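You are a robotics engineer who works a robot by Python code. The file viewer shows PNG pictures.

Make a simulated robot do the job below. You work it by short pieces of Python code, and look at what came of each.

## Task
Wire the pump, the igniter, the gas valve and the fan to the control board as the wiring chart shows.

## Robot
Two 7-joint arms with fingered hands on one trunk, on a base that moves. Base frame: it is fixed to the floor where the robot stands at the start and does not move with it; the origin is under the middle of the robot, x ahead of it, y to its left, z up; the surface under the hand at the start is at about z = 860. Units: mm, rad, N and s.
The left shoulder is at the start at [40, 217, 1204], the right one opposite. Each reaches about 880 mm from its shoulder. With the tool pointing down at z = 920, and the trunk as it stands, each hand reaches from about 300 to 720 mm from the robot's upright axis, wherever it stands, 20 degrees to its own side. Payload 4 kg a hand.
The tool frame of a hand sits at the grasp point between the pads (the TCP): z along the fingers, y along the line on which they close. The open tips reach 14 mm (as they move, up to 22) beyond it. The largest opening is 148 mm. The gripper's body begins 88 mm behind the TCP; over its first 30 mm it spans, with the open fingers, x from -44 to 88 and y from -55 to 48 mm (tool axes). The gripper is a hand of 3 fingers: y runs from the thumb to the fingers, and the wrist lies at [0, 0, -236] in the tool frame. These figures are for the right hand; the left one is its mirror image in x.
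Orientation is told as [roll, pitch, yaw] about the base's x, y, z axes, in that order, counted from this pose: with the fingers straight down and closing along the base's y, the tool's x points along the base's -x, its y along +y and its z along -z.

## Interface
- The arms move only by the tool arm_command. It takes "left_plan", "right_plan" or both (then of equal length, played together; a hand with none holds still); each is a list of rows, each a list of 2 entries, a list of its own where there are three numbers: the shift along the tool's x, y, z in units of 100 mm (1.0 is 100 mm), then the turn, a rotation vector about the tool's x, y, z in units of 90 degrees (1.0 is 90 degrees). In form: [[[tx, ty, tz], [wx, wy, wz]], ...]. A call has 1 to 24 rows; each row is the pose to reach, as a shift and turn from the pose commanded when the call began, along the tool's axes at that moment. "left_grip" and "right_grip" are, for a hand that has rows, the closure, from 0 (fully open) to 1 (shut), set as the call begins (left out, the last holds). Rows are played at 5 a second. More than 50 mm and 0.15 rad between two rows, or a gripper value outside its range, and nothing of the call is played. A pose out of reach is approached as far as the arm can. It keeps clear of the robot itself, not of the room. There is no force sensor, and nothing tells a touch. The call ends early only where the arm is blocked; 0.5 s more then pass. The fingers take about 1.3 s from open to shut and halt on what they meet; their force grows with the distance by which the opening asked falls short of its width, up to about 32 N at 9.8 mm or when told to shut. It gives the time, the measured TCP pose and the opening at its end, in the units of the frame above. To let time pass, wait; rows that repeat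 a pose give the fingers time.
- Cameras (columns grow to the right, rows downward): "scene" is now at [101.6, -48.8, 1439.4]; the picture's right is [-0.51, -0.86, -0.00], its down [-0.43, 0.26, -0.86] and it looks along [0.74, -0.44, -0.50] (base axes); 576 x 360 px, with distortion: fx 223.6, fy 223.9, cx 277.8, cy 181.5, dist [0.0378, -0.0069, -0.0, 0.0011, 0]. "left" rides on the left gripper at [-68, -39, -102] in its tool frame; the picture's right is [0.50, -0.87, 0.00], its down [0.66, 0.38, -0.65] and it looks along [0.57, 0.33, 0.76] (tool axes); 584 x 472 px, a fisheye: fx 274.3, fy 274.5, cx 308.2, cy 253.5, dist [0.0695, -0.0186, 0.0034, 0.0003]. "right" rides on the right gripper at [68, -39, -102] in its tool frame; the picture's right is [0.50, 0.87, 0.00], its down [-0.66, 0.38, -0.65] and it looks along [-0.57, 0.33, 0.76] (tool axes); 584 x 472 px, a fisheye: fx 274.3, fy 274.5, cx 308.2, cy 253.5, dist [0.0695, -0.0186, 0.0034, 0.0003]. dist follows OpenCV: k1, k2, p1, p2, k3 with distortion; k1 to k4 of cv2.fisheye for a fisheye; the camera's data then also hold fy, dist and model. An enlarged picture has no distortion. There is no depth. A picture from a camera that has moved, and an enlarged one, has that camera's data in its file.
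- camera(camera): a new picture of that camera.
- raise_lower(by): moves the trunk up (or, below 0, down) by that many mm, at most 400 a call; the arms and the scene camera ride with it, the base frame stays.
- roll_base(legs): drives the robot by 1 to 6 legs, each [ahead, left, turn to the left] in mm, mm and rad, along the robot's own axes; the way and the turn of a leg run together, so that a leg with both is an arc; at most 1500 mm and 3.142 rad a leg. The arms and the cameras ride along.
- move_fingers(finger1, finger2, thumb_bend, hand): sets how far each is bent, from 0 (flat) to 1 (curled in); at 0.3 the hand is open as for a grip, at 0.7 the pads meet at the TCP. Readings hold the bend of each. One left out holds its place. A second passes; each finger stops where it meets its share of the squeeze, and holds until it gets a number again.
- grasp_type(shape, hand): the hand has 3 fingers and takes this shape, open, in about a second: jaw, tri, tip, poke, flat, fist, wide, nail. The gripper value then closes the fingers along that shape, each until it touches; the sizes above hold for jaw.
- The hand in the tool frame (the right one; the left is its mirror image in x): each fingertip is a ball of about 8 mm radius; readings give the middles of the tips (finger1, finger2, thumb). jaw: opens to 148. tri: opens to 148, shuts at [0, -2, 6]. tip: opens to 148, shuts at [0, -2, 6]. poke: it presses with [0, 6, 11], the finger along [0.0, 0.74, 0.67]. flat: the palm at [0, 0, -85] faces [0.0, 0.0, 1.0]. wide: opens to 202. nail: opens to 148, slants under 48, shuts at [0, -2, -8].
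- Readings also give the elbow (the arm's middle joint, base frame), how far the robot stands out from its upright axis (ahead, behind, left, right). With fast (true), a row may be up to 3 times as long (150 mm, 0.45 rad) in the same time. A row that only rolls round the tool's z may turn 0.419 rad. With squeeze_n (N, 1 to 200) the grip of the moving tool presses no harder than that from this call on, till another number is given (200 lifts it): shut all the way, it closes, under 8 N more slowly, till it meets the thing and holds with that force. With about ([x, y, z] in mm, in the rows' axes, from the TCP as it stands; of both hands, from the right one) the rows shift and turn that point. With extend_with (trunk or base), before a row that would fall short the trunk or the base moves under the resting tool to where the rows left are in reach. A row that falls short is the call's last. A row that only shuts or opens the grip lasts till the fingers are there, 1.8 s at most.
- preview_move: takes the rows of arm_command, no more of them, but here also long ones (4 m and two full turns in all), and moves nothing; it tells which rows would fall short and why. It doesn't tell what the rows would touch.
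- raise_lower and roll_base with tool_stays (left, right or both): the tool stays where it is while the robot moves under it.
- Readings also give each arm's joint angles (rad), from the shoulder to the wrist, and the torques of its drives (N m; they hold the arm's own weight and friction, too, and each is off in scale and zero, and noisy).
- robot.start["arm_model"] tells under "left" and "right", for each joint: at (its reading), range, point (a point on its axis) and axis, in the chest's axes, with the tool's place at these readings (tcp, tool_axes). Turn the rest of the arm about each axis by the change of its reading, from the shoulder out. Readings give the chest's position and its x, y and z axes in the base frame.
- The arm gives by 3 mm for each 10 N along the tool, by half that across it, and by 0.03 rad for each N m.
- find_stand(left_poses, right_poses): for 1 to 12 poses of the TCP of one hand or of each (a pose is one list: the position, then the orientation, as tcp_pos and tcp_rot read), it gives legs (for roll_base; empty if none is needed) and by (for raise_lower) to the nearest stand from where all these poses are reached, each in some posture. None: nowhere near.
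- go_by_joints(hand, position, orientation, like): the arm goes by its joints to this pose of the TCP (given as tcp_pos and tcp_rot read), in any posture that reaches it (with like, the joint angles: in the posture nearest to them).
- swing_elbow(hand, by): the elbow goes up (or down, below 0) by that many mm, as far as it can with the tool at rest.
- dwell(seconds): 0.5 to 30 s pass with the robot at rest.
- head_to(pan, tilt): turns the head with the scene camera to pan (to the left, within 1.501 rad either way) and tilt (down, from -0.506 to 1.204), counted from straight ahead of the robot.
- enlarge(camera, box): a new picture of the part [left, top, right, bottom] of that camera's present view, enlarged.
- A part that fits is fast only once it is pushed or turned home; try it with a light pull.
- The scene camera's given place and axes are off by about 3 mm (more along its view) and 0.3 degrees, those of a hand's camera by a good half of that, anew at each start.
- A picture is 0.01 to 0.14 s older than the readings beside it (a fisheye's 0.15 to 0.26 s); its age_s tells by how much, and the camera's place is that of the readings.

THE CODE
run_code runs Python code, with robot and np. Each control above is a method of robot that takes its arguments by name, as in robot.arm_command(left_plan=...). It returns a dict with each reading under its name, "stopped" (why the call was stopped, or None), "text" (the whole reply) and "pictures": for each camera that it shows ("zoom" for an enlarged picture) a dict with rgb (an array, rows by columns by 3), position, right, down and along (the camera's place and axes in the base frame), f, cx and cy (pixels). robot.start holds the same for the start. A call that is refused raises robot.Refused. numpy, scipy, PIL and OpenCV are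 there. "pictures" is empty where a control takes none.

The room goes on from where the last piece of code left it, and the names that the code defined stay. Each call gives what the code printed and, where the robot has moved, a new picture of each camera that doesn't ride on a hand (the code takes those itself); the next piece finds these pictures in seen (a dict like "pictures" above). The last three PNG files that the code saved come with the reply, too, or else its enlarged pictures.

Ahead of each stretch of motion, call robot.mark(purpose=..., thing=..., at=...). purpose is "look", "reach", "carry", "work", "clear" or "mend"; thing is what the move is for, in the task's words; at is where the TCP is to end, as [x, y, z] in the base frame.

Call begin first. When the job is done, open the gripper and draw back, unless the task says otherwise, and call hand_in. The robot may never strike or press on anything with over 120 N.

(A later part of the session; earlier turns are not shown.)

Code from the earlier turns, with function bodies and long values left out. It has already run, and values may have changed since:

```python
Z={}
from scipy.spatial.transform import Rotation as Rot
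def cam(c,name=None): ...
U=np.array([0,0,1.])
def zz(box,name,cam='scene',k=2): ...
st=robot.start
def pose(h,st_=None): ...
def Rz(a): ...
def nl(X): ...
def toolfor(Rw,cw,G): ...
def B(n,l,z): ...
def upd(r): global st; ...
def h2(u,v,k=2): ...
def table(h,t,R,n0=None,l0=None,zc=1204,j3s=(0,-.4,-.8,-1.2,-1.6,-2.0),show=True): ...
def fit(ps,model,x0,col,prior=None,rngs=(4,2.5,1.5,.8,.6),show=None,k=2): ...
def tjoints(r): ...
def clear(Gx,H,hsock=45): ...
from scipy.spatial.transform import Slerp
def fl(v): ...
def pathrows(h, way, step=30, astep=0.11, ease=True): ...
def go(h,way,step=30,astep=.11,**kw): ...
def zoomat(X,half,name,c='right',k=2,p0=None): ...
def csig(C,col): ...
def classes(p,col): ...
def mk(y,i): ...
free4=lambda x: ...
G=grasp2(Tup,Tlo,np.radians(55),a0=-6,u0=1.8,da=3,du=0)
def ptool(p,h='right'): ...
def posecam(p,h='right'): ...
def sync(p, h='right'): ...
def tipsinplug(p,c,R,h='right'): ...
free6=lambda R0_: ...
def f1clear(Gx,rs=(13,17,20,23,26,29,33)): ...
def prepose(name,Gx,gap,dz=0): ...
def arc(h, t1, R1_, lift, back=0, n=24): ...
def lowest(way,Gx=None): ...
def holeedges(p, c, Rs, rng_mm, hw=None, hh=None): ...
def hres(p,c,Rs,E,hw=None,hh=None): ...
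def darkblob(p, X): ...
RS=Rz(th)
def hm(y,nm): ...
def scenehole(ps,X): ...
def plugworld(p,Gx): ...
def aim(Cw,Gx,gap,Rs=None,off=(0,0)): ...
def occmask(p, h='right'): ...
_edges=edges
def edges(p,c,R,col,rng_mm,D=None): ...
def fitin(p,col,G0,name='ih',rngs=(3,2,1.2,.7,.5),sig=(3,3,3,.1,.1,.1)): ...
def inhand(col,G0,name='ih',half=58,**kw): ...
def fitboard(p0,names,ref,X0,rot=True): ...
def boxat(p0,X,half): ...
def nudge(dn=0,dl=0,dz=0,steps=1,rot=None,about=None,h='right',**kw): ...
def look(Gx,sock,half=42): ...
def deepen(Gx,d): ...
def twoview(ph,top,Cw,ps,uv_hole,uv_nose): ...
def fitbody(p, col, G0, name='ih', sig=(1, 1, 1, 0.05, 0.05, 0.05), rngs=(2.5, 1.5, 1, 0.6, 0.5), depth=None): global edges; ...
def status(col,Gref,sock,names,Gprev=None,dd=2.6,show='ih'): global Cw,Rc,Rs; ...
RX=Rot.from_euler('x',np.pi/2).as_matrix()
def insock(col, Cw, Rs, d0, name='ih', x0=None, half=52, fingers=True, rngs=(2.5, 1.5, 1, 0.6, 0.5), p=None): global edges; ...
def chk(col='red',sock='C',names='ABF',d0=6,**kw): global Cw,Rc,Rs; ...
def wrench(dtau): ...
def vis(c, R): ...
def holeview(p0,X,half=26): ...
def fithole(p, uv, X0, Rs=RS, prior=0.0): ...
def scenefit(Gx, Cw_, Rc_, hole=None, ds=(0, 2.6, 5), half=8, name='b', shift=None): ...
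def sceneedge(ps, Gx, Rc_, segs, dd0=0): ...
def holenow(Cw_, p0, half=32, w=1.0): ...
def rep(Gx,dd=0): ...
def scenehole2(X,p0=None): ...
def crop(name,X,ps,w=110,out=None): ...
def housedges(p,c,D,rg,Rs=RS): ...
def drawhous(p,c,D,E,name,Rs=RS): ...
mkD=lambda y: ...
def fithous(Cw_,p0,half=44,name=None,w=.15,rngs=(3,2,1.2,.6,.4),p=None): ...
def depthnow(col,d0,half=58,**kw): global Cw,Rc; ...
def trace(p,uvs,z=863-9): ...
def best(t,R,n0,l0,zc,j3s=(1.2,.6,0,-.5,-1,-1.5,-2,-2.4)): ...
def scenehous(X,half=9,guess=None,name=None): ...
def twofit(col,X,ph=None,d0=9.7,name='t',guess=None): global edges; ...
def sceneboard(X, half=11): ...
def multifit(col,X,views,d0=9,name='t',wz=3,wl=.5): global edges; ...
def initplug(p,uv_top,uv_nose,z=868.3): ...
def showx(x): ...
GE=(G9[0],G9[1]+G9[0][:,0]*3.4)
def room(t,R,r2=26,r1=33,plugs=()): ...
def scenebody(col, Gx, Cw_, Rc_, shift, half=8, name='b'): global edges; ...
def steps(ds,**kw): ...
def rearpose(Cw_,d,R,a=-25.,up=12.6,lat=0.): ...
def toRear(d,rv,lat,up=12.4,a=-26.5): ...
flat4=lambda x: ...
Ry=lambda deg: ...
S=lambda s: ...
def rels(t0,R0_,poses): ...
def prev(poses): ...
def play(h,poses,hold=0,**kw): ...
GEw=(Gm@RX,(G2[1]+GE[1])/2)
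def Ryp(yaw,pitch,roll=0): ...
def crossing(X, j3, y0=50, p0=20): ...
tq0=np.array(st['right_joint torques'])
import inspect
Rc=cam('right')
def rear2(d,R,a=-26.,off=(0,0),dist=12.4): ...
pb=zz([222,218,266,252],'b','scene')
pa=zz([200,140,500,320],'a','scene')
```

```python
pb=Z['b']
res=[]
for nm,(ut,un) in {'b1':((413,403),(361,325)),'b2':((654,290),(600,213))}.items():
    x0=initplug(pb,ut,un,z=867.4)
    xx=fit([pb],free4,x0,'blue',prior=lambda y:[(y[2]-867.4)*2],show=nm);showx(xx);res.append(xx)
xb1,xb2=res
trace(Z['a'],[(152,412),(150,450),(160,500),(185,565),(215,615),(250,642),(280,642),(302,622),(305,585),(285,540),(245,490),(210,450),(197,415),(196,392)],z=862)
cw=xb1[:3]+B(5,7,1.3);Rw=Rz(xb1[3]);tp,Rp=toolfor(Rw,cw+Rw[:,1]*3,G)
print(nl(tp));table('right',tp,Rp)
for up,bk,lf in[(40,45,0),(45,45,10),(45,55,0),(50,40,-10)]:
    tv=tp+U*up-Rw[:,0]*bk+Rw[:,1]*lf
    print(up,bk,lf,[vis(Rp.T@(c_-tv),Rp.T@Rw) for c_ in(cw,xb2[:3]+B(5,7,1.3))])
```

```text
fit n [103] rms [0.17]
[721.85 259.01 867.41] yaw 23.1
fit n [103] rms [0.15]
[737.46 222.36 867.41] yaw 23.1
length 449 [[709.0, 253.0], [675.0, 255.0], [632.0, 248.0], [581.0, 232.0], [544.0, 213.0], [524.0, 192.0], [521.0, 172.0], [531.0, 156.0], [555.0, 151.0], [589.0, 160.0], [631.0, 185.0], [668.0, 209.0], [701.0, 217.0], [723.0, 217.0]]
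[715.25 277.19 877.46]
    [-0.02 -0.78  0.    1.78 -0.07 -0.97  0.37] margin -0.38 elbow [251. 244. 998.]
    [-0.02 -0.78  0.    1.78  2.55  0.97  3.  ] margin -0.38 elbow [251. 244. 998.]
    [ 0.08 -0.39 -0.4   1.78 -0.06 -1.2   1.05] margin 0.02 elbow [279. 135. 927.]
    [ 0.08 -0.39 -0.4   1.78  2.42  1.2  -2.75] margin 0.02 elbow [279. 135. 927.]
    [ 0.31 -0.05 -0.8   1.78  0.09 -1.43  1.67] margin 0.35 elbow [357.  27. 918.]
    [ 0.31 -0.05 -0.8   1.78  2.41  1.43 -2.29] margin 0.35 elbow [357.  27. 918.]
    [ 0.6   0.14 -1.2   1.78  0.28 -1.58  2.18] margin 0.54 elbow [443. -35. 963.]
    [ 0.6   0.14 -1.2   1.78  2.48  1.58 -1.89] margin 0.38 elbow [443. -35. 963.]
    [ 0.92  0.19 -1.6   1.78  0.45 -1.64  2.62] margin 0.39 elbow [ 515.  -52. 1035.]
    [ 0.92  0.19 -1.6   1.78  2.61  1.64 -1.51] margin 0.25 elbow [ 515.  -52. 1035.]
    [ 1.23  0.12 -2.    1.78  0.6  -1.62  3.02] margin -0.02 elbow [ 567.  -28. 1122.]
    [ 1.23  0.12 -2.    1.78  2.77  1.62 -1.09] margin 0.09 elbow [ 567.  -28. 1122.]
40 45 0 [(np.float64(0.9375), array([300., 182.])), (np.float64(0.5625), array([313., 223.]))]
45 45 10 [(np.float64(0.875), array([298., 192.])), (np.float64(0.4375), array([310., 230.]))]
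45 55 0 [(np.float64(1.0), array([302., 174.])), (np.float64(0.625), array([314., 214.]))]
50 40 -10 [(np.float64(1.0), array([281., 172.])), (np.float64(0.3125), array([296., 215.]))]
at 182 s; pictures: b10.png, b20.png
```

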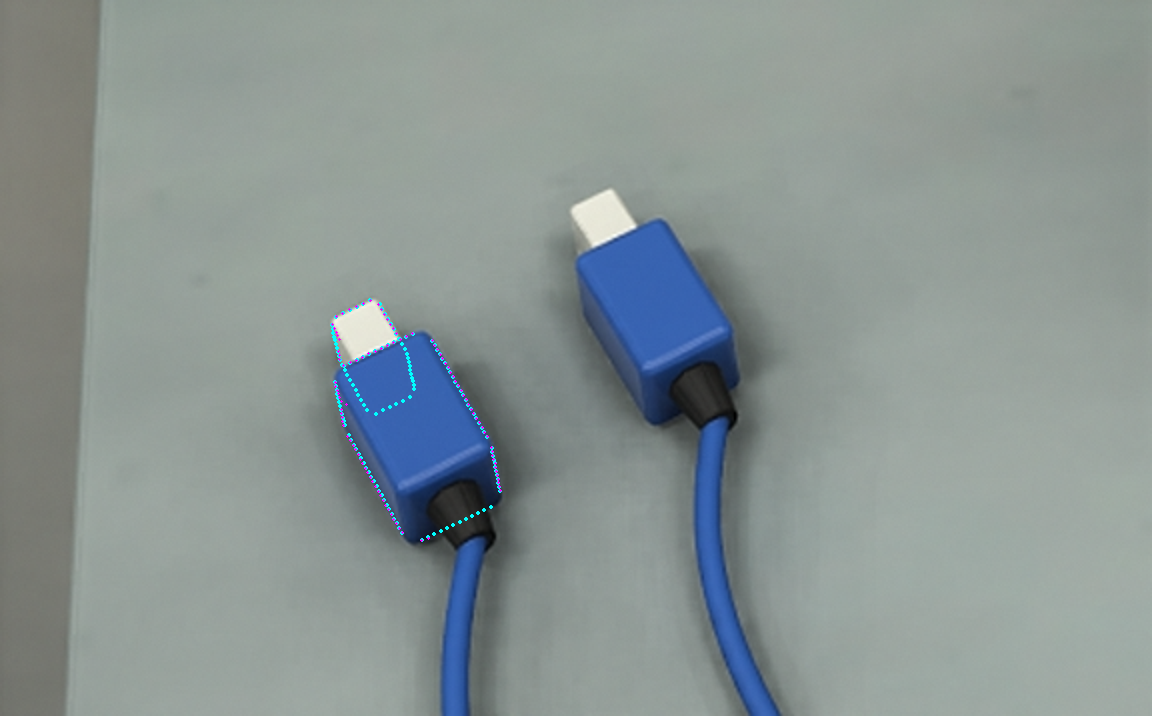

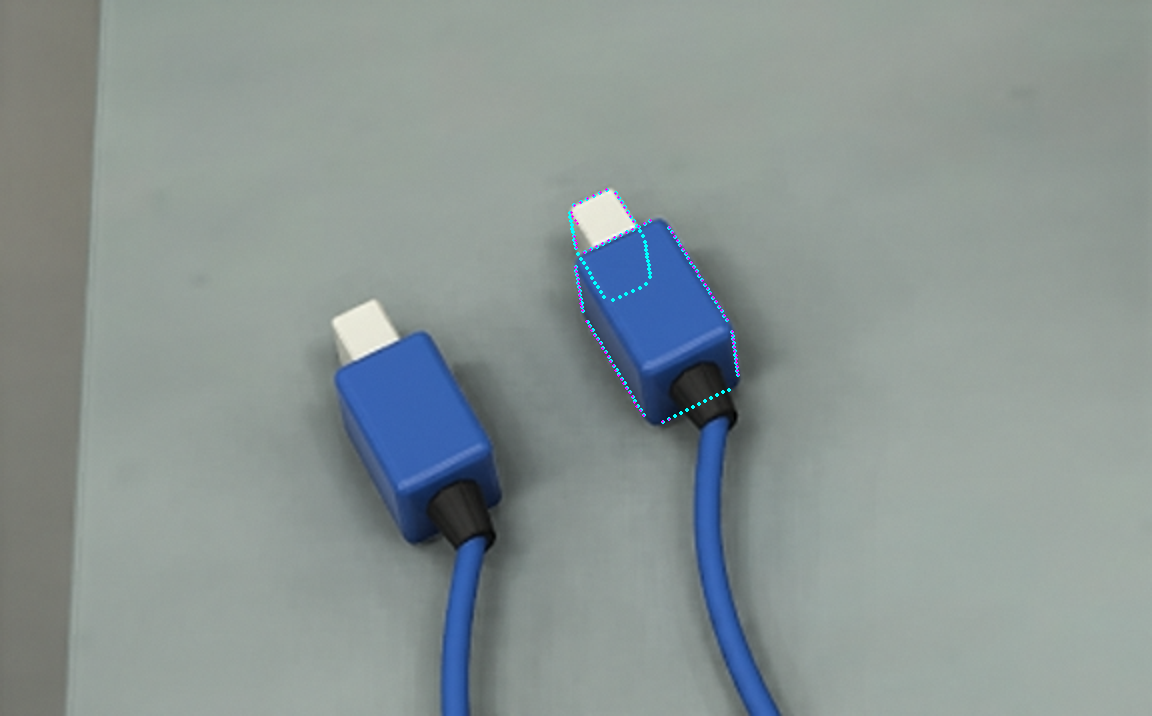

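```python
sync(Rc)
t,R=pose('right')
robot.mark(purpose='clear',thing='yellow plug at the igniter',at=fl(t+B(-55,10,60)))
upd(robot.move_fingers(finger2=0.56,hand='right'))
tv=tp+U*45-Rw[:,0]*55
sl=Slerp([0,1],Rot.from_matrix([R,Rp]));Sx=lambda s:sl(s).as_matrix()
w1=[(t+B(-4,1,6),R),(t+B(-12,2,22),R),(t+B(-32,5,44),R),(t+B(-60,15,60),Sx(.08))]
w2=[(t+B(-110,60,70),Sx(.3)),(tv+B(25,-60,45),Sx(.85)),(tv+B(2,-10,12),Rp),(tv,Rp)]
rows=w1+pathrows('right',[w1[-1]]+w2,step=36,astep=.14)[3:]
print(len(rows),[nl(r_[0]).round().tolist() for r_ in rows])
print(prev(rows))
```

```text
14 [[882.0, -21.0, 930.0], [874.0, -20.0, 946.0], [854.0, -17.0, 968.0], [826.0, -7.0, 984.0], [800.0, 18.0, 989.0], [775.0, 41.0, 994.0], [759.0, 71.0, 988.0], [742.0, 101.0, 983.0], [726.0, 130.0, 978.0], [709.0, 160.0, 973.0], [693.0, 190.0, 968.0], [680.0, 218.0, 953.0], [667.0, 244.0, 935.0], [665.0, 256.0, 922.0]]
every row is in reach
True
at 183 s; pictures: scene
```

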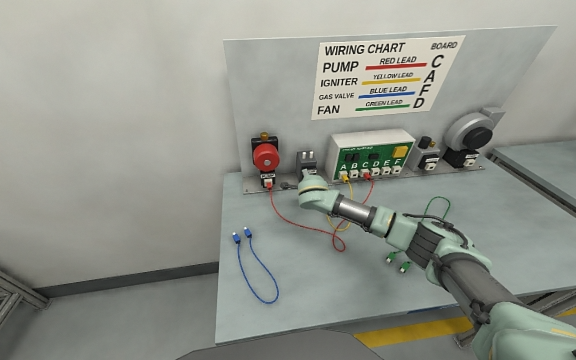

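```python
robot.mark(purpose='reach',thing='blue plug (first end)',at=fl(tv))
play('right',rows)
Rc=robot.camera(camera='right')['pictures']['right']
p=zoomat(cw,50,'v','right',p0=Rc)
```

```text
t 186.2 at [664.15 257.47 921.4 ] err [-0.53  1.89 -1.06] rot err deg [-0.19 -0.08 -0.24] q [ 0.74  0.23 -1.41  2.06  0.5  -1.94  2.53] elbow z 998.1
at 186 s; pictures: scene, v.png
```

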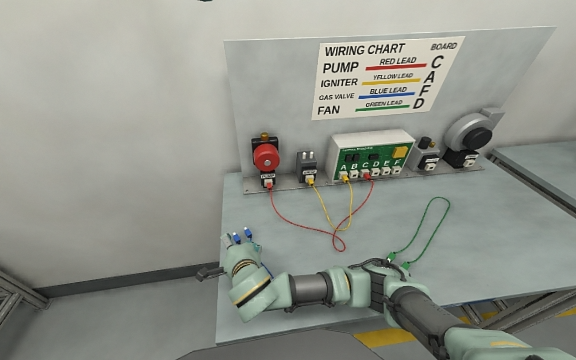

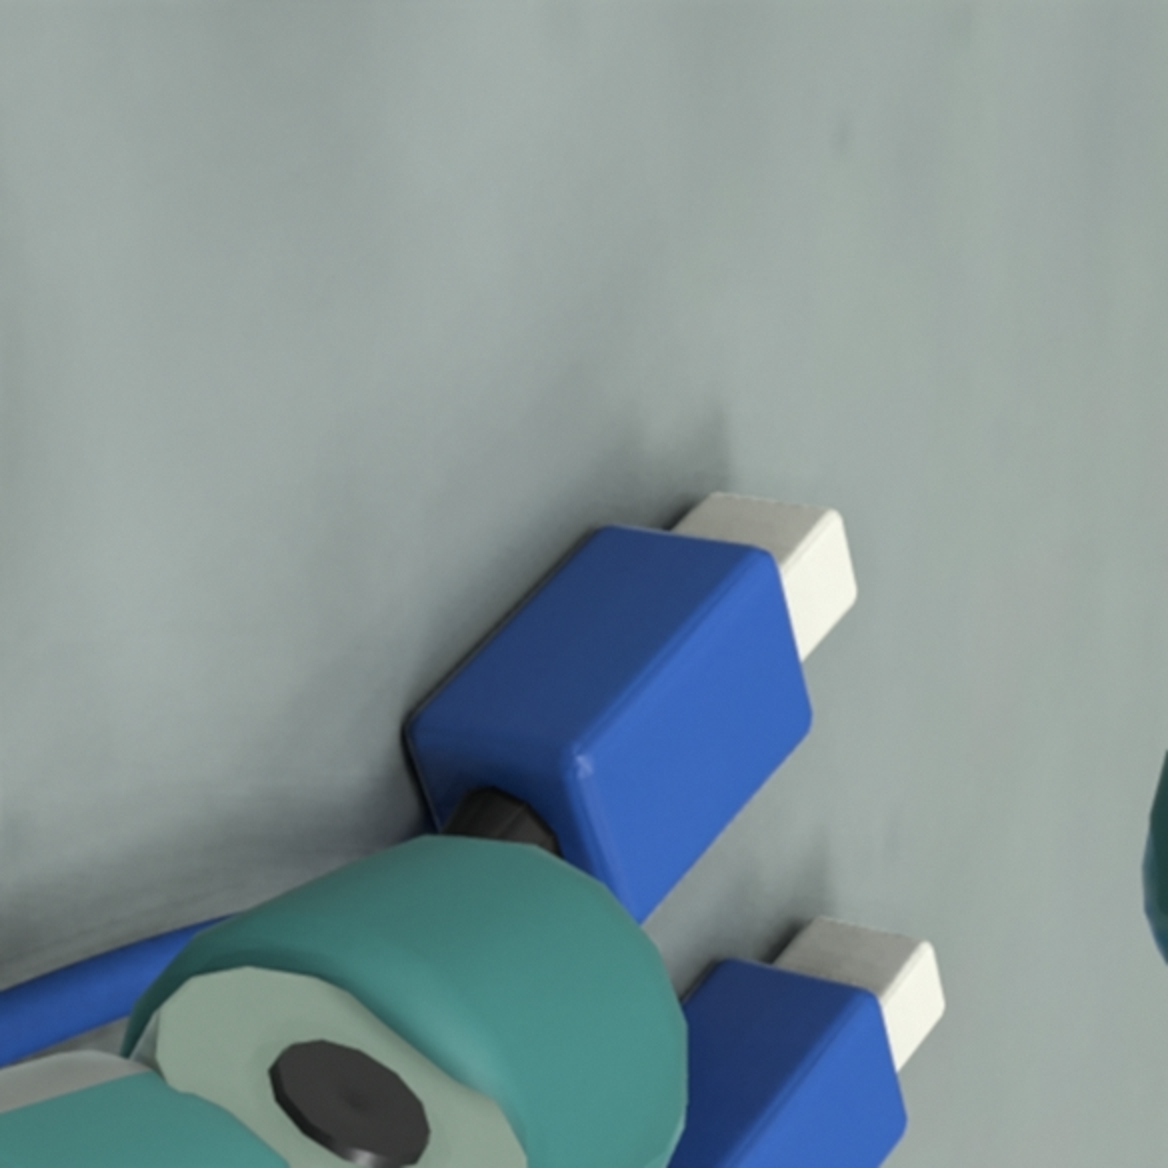

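```python
p=Z['v']
x0=initplug(p,(690,725),(815,570),z=869);showx(x0)
xv=fit([p],free4,x0,'blue',prior=lambda y:[(y[2]-869)*.3],show='v');showx(xv)
xv2=fit([p],free4,xv,'blue',prior=lambda y:[(y[2]-869)*.003],rngs=(1,.6,.5));showx(xv2)
pa=zz([240,140,500,302],'a','scene')
```

```text
[727.19 259.97 869.  ] yaw 20.5
fit n [91] rms [0.07]
[733.25 256.97 866.21] yaw 23.1
fit n [91] rms [0.07]
[733.36 256.94 866.14] yaw 23.1
at 186 s; pictures: v0.png, a.png
```

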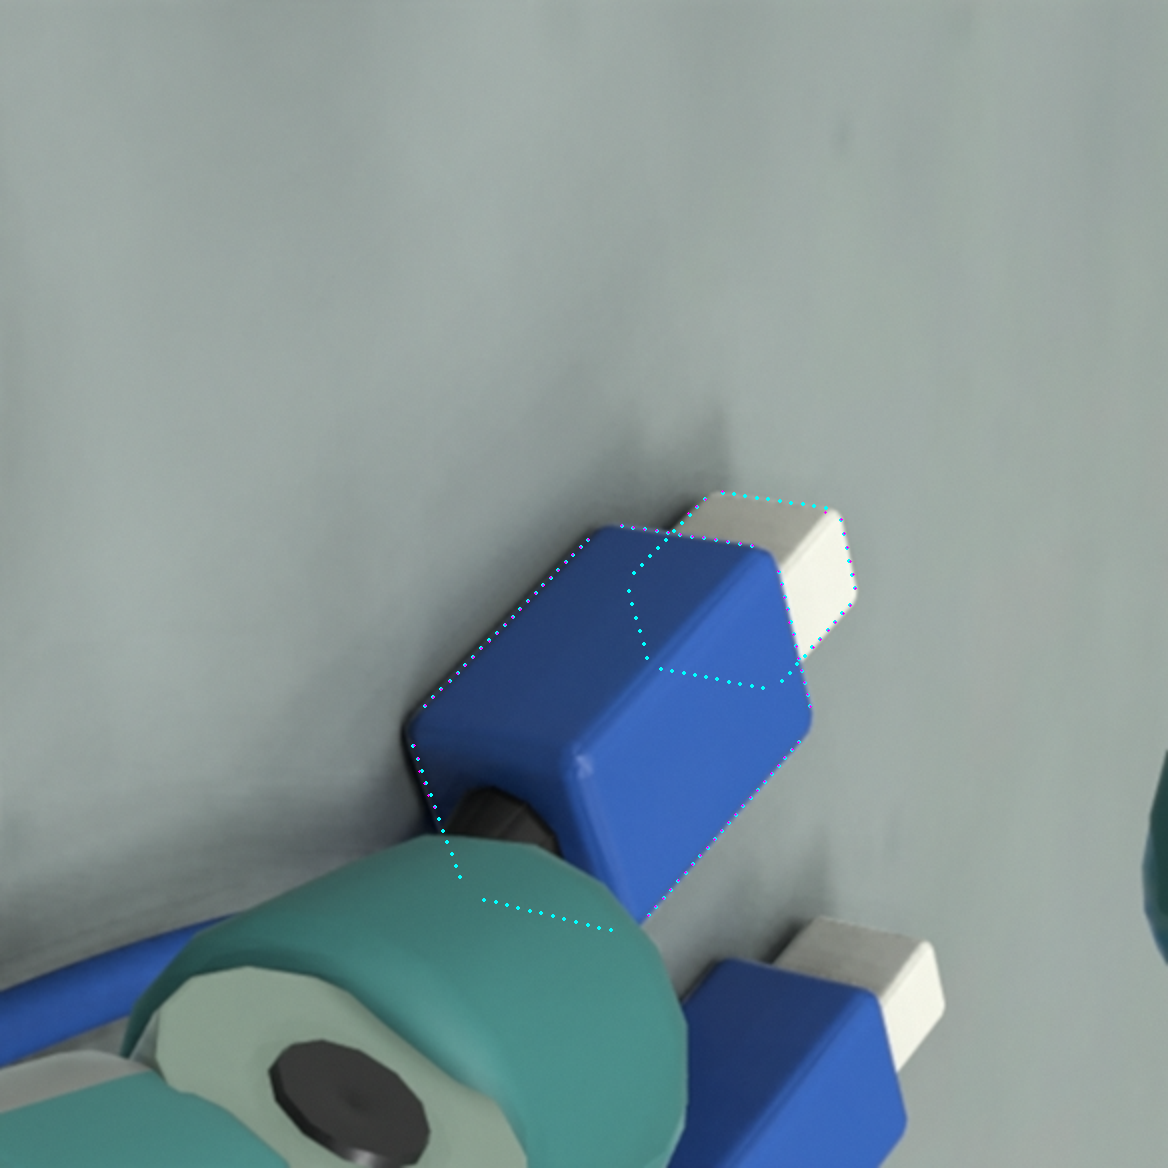

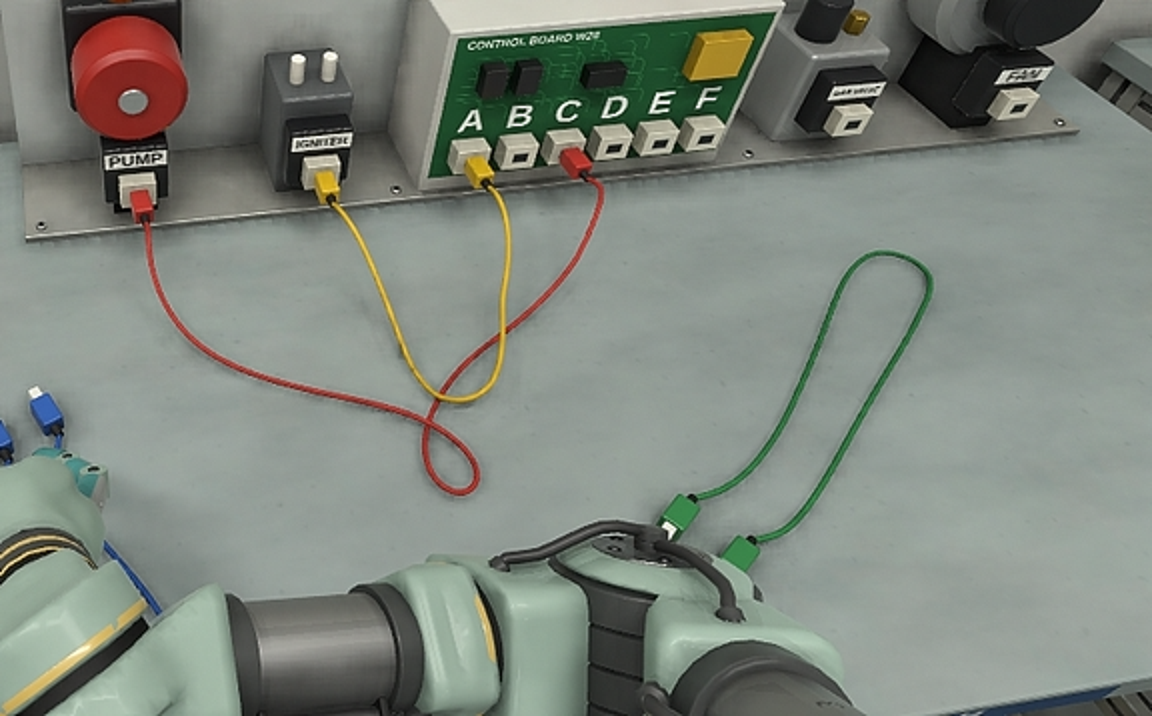

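```python
xv=fit([p],free4,xv,'blue',prior=lambda y:[(y[2]-868.3)*5],rngs=(1.5,1,.6));showx(xv)
sync(Rc)
cw=xv[:3];Rw=Rz(xv[3]);tp,Rp=toolfor(Rw,cw+Rw[:,1]*2.6,G);print(nl(tp))
robot.mark(purpose='reach',thing='blue plug (first end)',at=fl(tp))
go('right',[(tp+U*26-Rw[:,0]*16,Rp),(tp+U*9-Rw[:,0]*3,Rp),(tp,Rp)],step=18)
t,R=pose('right');Gg=(R.T@Rw,R.T@(cw-t));print(Gg[1],G[1])
Gq=inhand('blue',Gg)
```

```text
fit n [91] rms [0.17]
[730.41 257.71 868.12] yaw 23.2
[718.97 268.51 876.87]
t 187.8 at [719.61 268.62 878.8 ] err [0.64 0.1  1.93] rot err deg [-0.04 -0.17  0.14] q [ 0.83  0.21 -1.48  1.79  0.4  -1.61  2.48] elbow z 1016.9
[-13.27   4.91  12.23] [-10.17   4.74  11.4 ]
fit n [59] rms [0.04]
plug in tool [-13.19   4.05  14.51] turn [ 0.1  -0.14 -0.25] tips in plug [ 16.64  22.8   33.4   -9.26 -19.92   4.7   -3.49  19.65   1.92]
at 188 s; pictures: scene, ihraw.png, ih0.png
```

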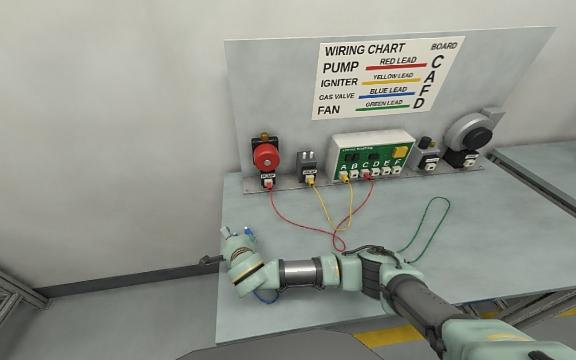

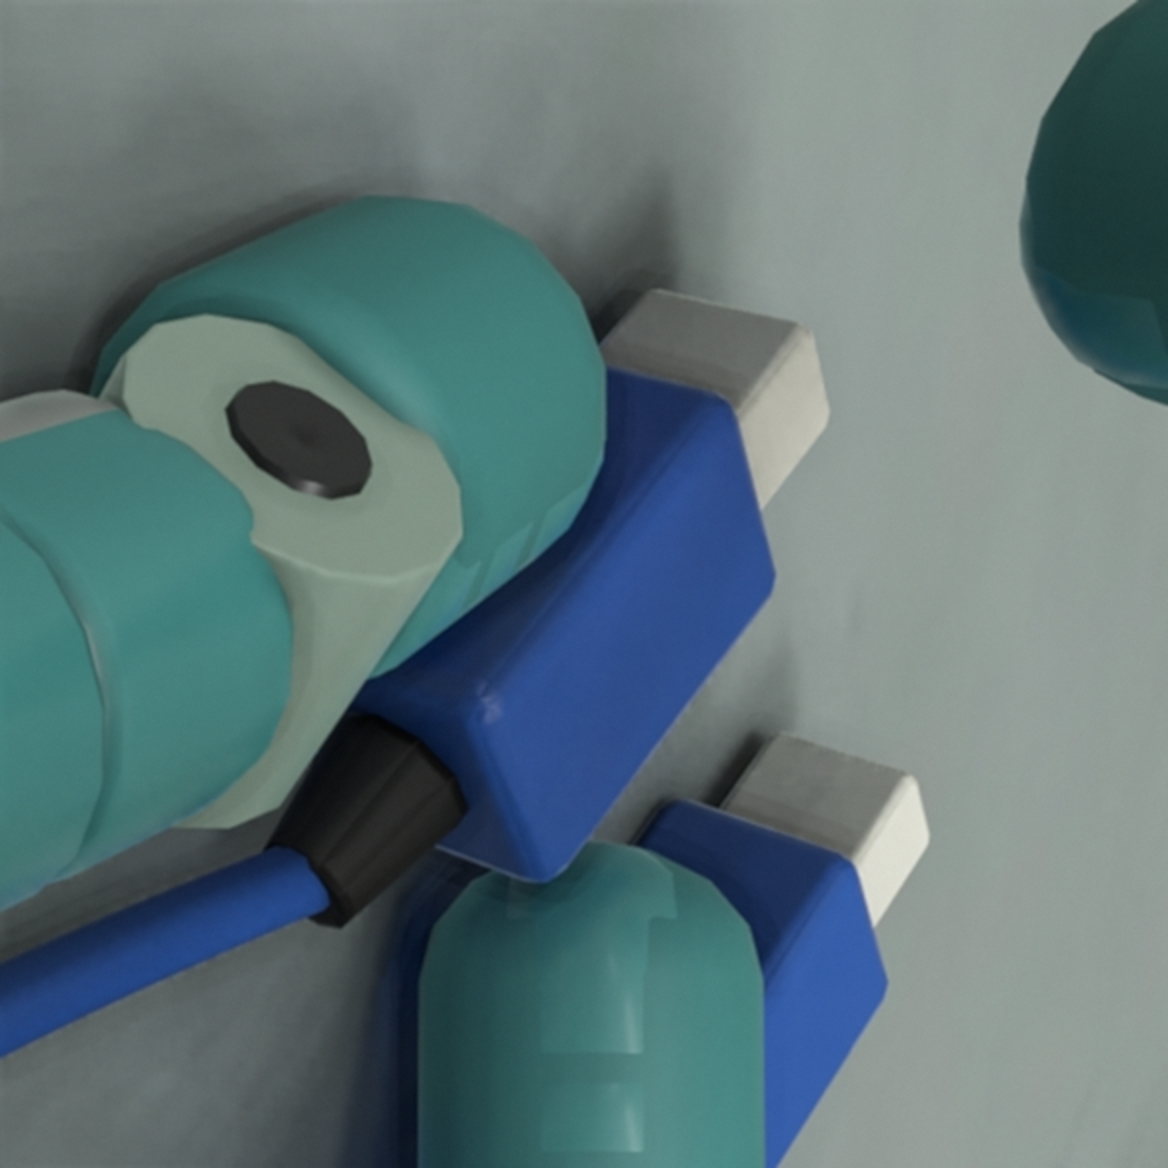

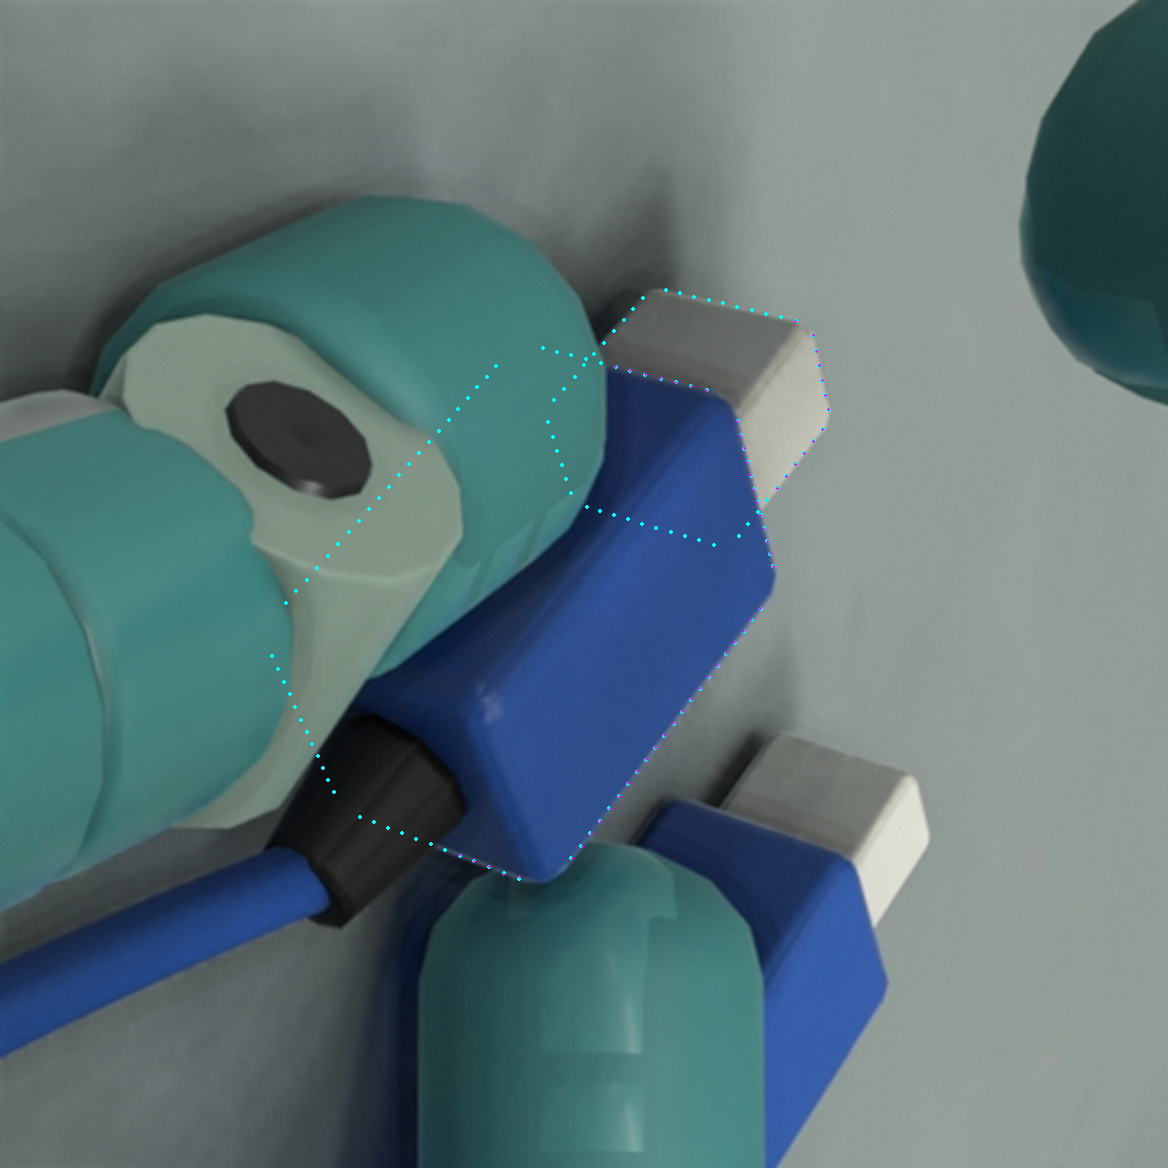

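```python
upd(robot.move_fingers(finger2=0.76,hand='right'));print(st['right_bend'],st['right_fingertips'])
G1=inhand('blue',(Gq[0],Gq[1]+Gq[0][:,1]*2.5))
t,R=pose('right')
tf,Rf=toolfor(RS@RX,B(760,110,1362),GE)
sl=Slerp([0,1],Rot.from_matrix([R,Rf]));Sx=lambda s:sl(s).as_matrix()
way=[(t+U*25,R),(t+B(-5,-12,90),Sx(.25)),(t+B(0,-55,220),Sx(.8)),(t+B(12,-110,350),Rf),(tf-U*50+B(-3,10,0),Rf),(tf,Rf)]
rows=pathrows('right',way,step=34,astep=.145);print(len(rows),np.degrees(Rot.from_matrix(R.T@Rf).magnitude()));prev(rows)
table('right',tf,Rf)
```

```text
[0.57, 0.65, 0.7] [[28.1, 16.0, 6.5], [-14.0, 10.7, 4.6], [-0.4, -11.1, 8.4]]
fit n [60] rms [0.03]
plug in tool [-7.27  2.51 12.92] turn [-25.53   0.25   1.65] tips in plug [ 15.93   2.02  34.88  -7.19 -11.25   1.81  -5.05  14.54   4.01]
20 90.42992955466937
right hand would fall short: row 15, 16, 17, 18, 19, 20 (row 15: the arm would meet the robot's body; short by 15.0 mm and 0.017 rad; another posture of the arm reaches the last pose; with extend_with the robot looks for a place from which the rows are in reach)
    [ 1.21  0.13  0.    2.03  1.75 -2.41 -2.88] margin 0.12 elbow [ 575.  -58. 1162.]
    [ 1.21  0.13  0.    2.03  3.05  2.41 -1.57] margin -0.19 elbow [ 575.  -58. 1162.]
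    [ 1.29  0.52 -0.4   2.03  1.61 -1.77 -2.95] margin 0.05 elbow [ 544. -182. 1200.]
    [ 1.29  0.52 -0.4   2.03 -2.63  1.77 -0.91] margin 0.23 elbow [ 544. -182. 1200.]
    [ 1.5   0.76 -0.8   2.03  1.54 -1.34 -2.95] margin 0.05 elbow [ 506. -248. 1263.]
    [ 1.5   0.77 -0.8   2.03 -2.35  1.34 -0.57] margin 0.48 elbow [ 506. -248. 1263.]
    [ 1.77  0.88 -1.2   2.03  1.48 -1.03 -2.93] margin 0.07 elbow [ 473. -275. 1322.]
    [ 1.77  0.88 -1.2   2.03 -2.21  1.03 -0.34] margin 0.48 elbow [ 473. -275. 1322.]
    [ 2.06  0.91 -1.6   2.03  1.41 -0.77 -2.89] margin 0.11 elbow [ 445. -282. 1377.]
    [ 2.06  0.91 -1.6   2.03 -2.13  0.77 -0.15] margin 0.48 elbow [ 444. -282. 1377.]
    [ 2.35  0.87 -2.    2.03  1.28 -0.51 -2.79] margin 0.22 elbow [ 417. -273. 1433.]
    [ 2.35  0.87 -2.    2.03 -2.12  0.51  0.1 ] margin 0.48 elbow [ 417. -273. 1433.]
at 189 s; pictures: scene, ihraw.png, ih0.png
```

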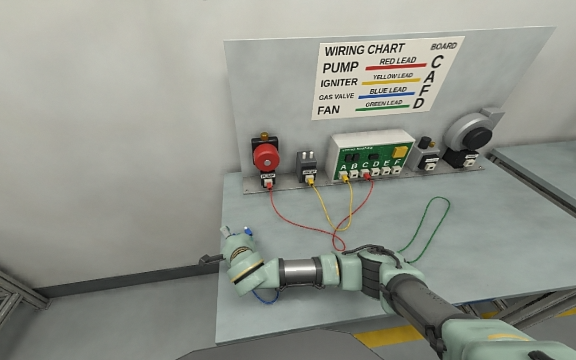

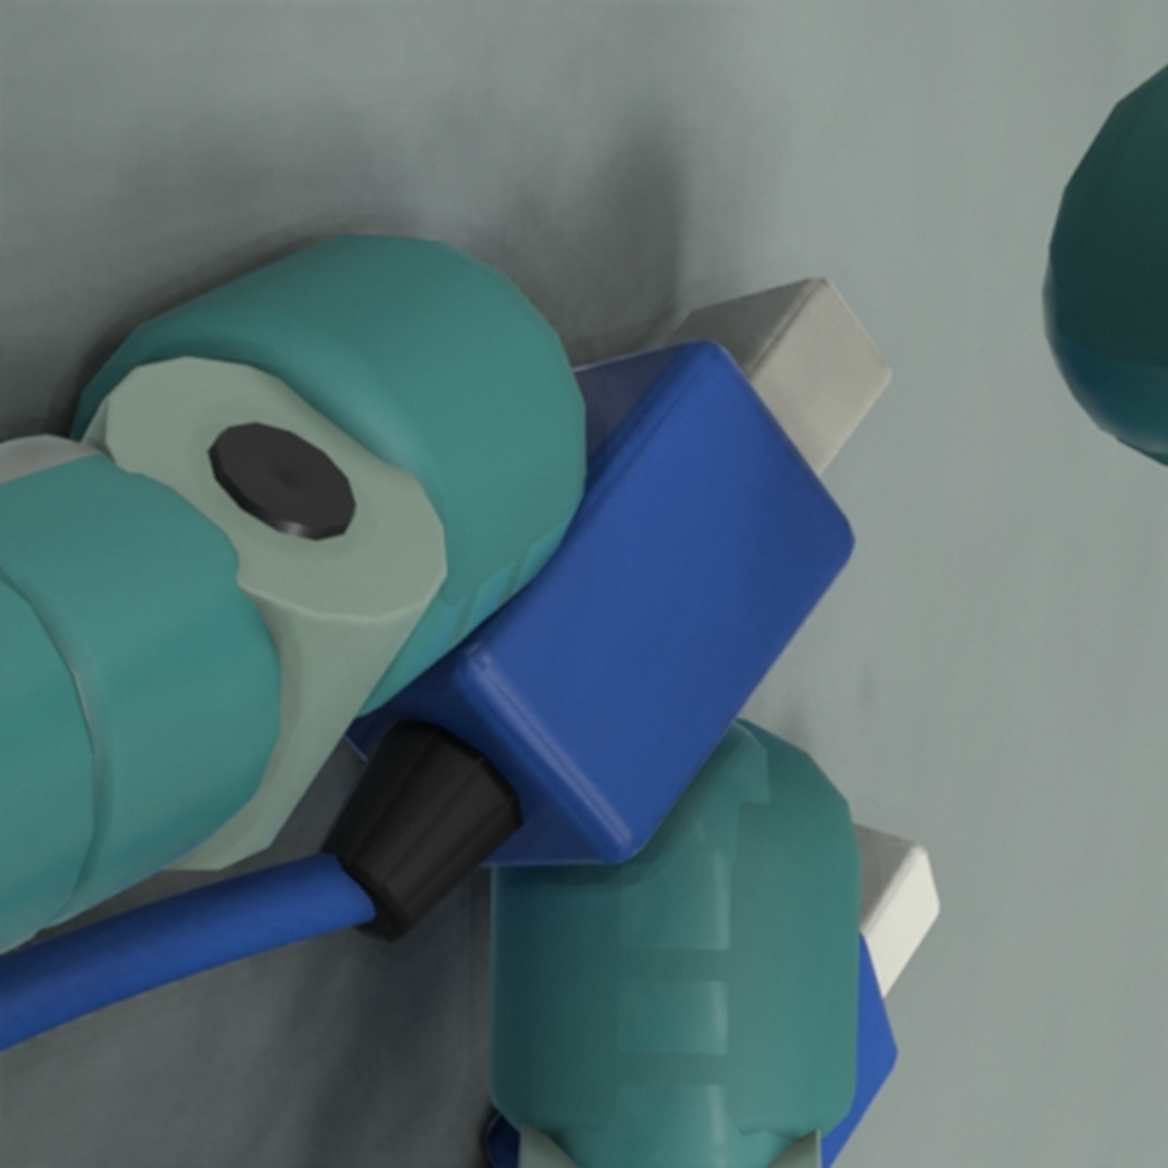

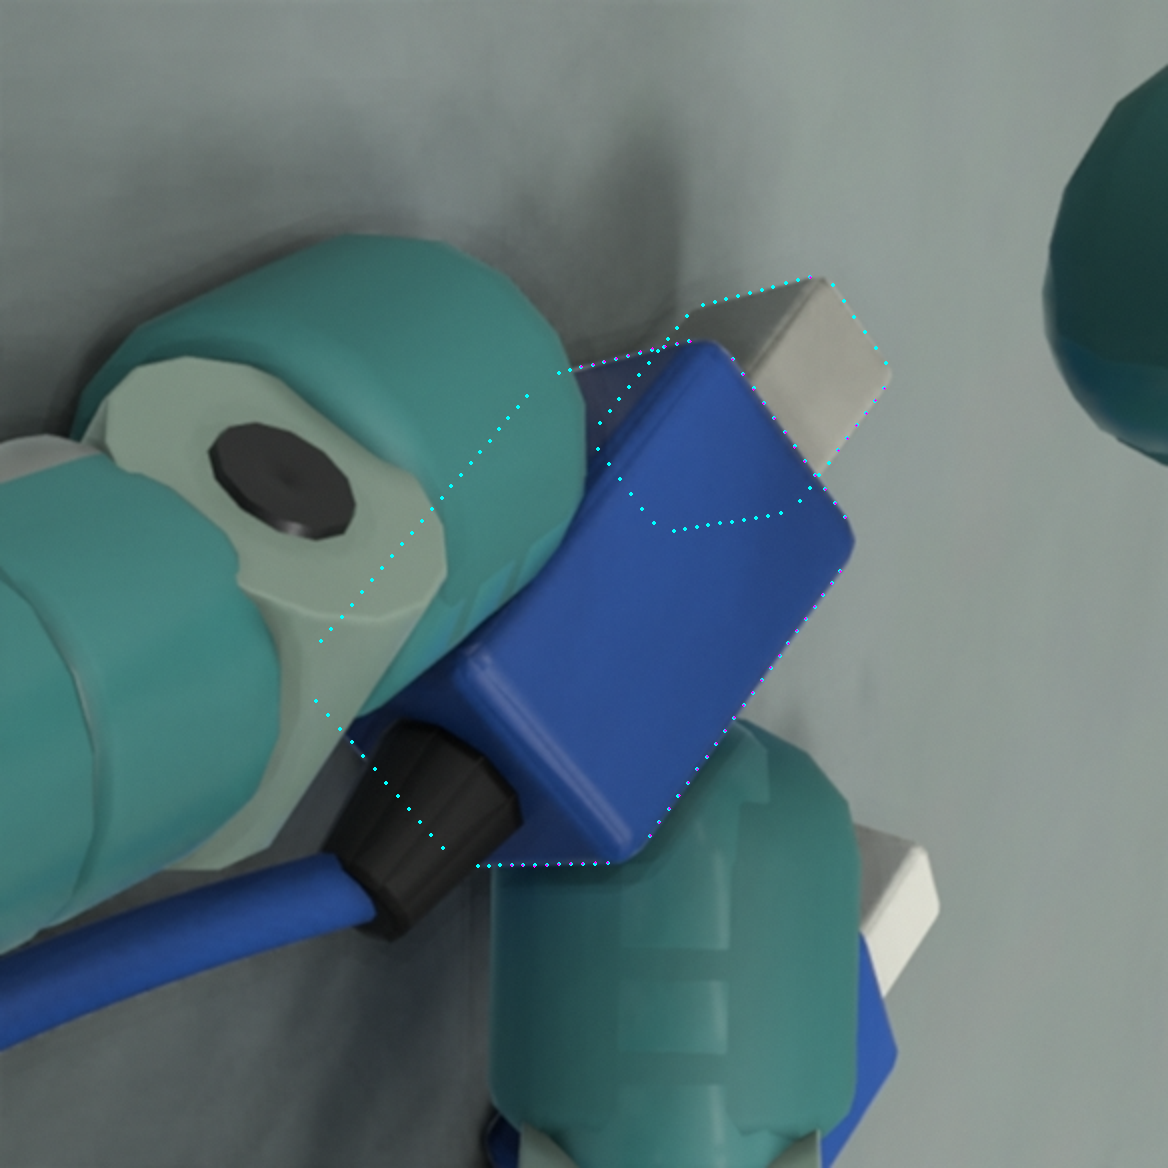

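```python
print('plug centre',nl(t+R@G1[1]))
robot.mark(purpose='mend',thing='grip on the blue plug (it tipped in the pinch)',at=fl(t))
upd(robot.move_fingers(finger2=0.57,hand='right'));print(st['right_bend'],st['right_fingertips'])
Gq2=inhand('blue',(Gq[0],Gq[1]+Gq[0][:,1]*1.5))
```

```text
plug centre [731.83 263.78 871.47]
[0.57, 0.56, 0.7] [[28.1, 16.0, 6.5], [-29.9, 19.5, 4.6], [0.3, -9.0, 8.2]]
fit n [61] rms [0.04]
plug in tool [-13.65   4.77  13.8 ] turn [-0.31 -0.15 -4.14] tips in plug [ 15.52  24.55  32.85  -8.   -21.5    6.27  -4.62  19.78   1.66]
at 190 s; pictures: scene, ihraw.png, ih0.png
```

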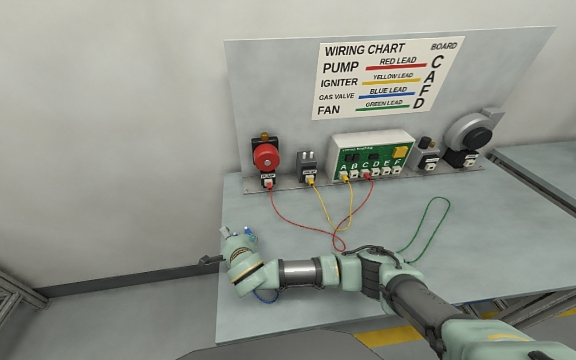

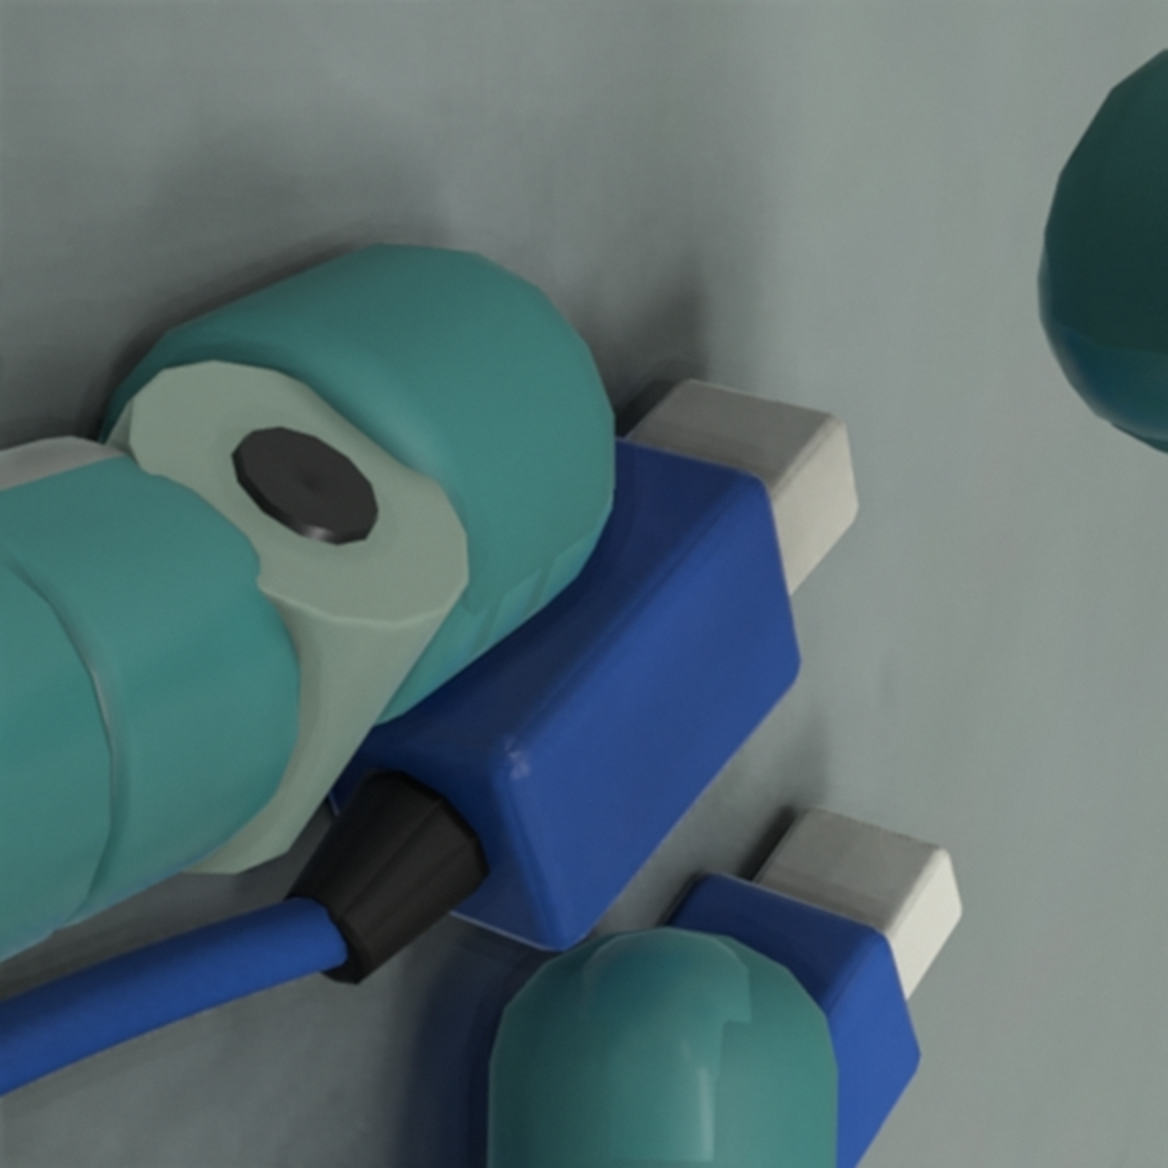

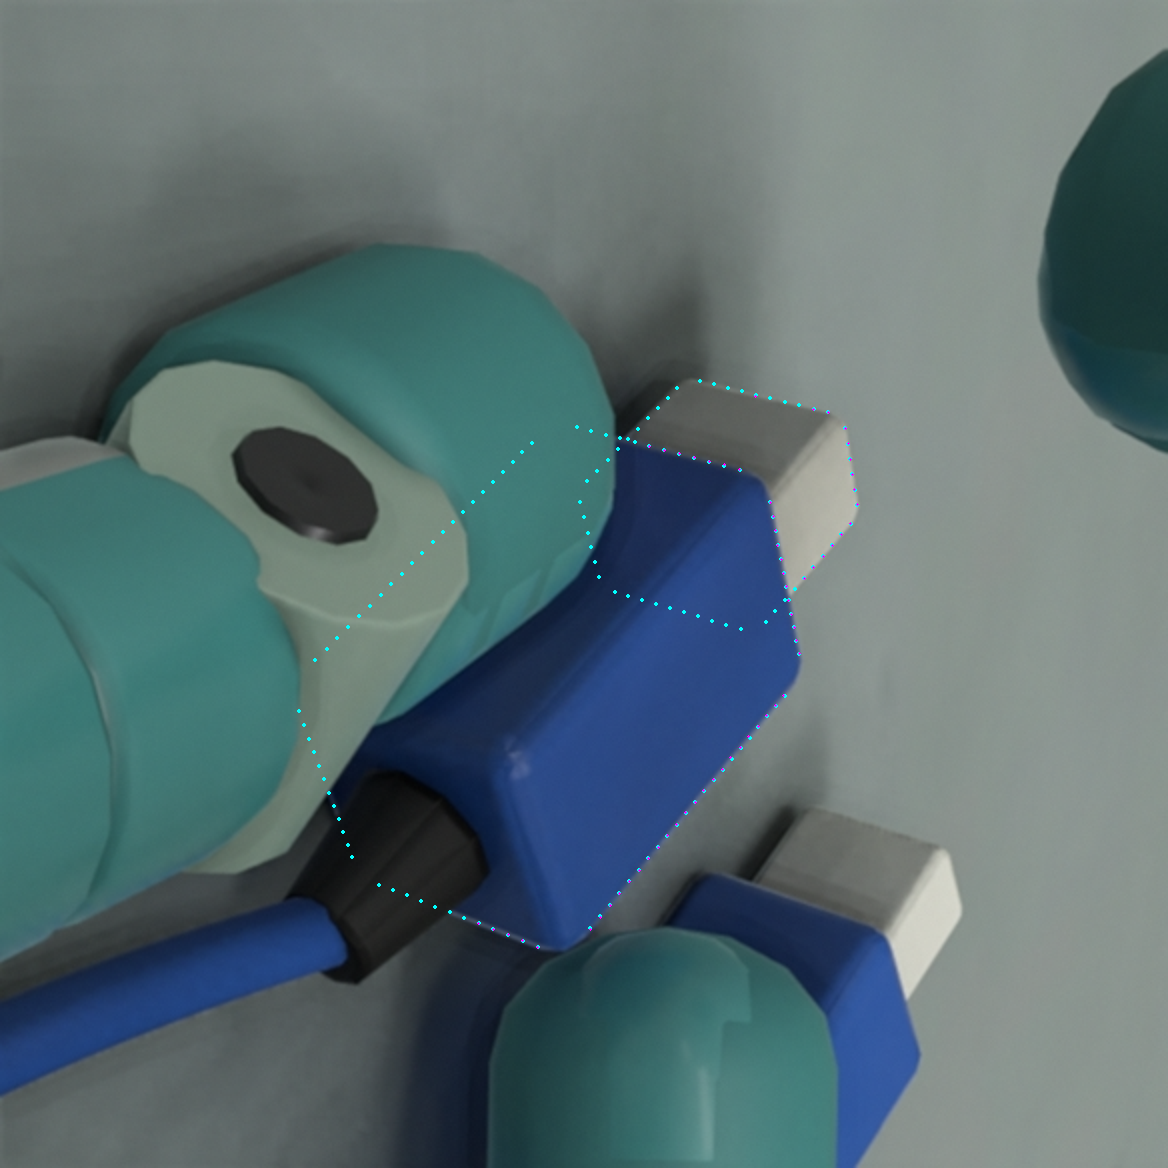

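```python
t,R=pose('right');d=-Rw[:,1]*4.0-U*.7
play('right',[(t+d*.6,R),(t+d,R)])
upd(robot.move_fingers(finger2=0.72,hand='right'));print(st['right_bend'],st['right_fingertips'])
G1=inhand('blue',(Gq2[0],Gq2[1]+Gq2[0][:,1]*4))
```

```text
t 190.7 at [720.43 266.89 878.9 ] err [-1.03  1.85 -0.4 ] rot err deg [0. 0. 0.] q [ 0.83  0.22 -1.48  1.79  0.4  -1.6   2.48] elbow z 1018.1
[0.57, 0.63, 0.7] [[28.1, 16.0, 6.5], [-15.9, 10.9, 9.0], [0.3, -11.5, 8.1]]
fit n [55] rms [0.13]
plug in tool [-7.71  1.68 13.84] turn [-6.9  -0.32 13.2 ] tips in plug [ 17.83  10.37  33.41  -6.14 -11.34   3.04  -3.3   16.09   0.97]
at 192 s; pictures: scene, ihraw.png, ih0.png
```

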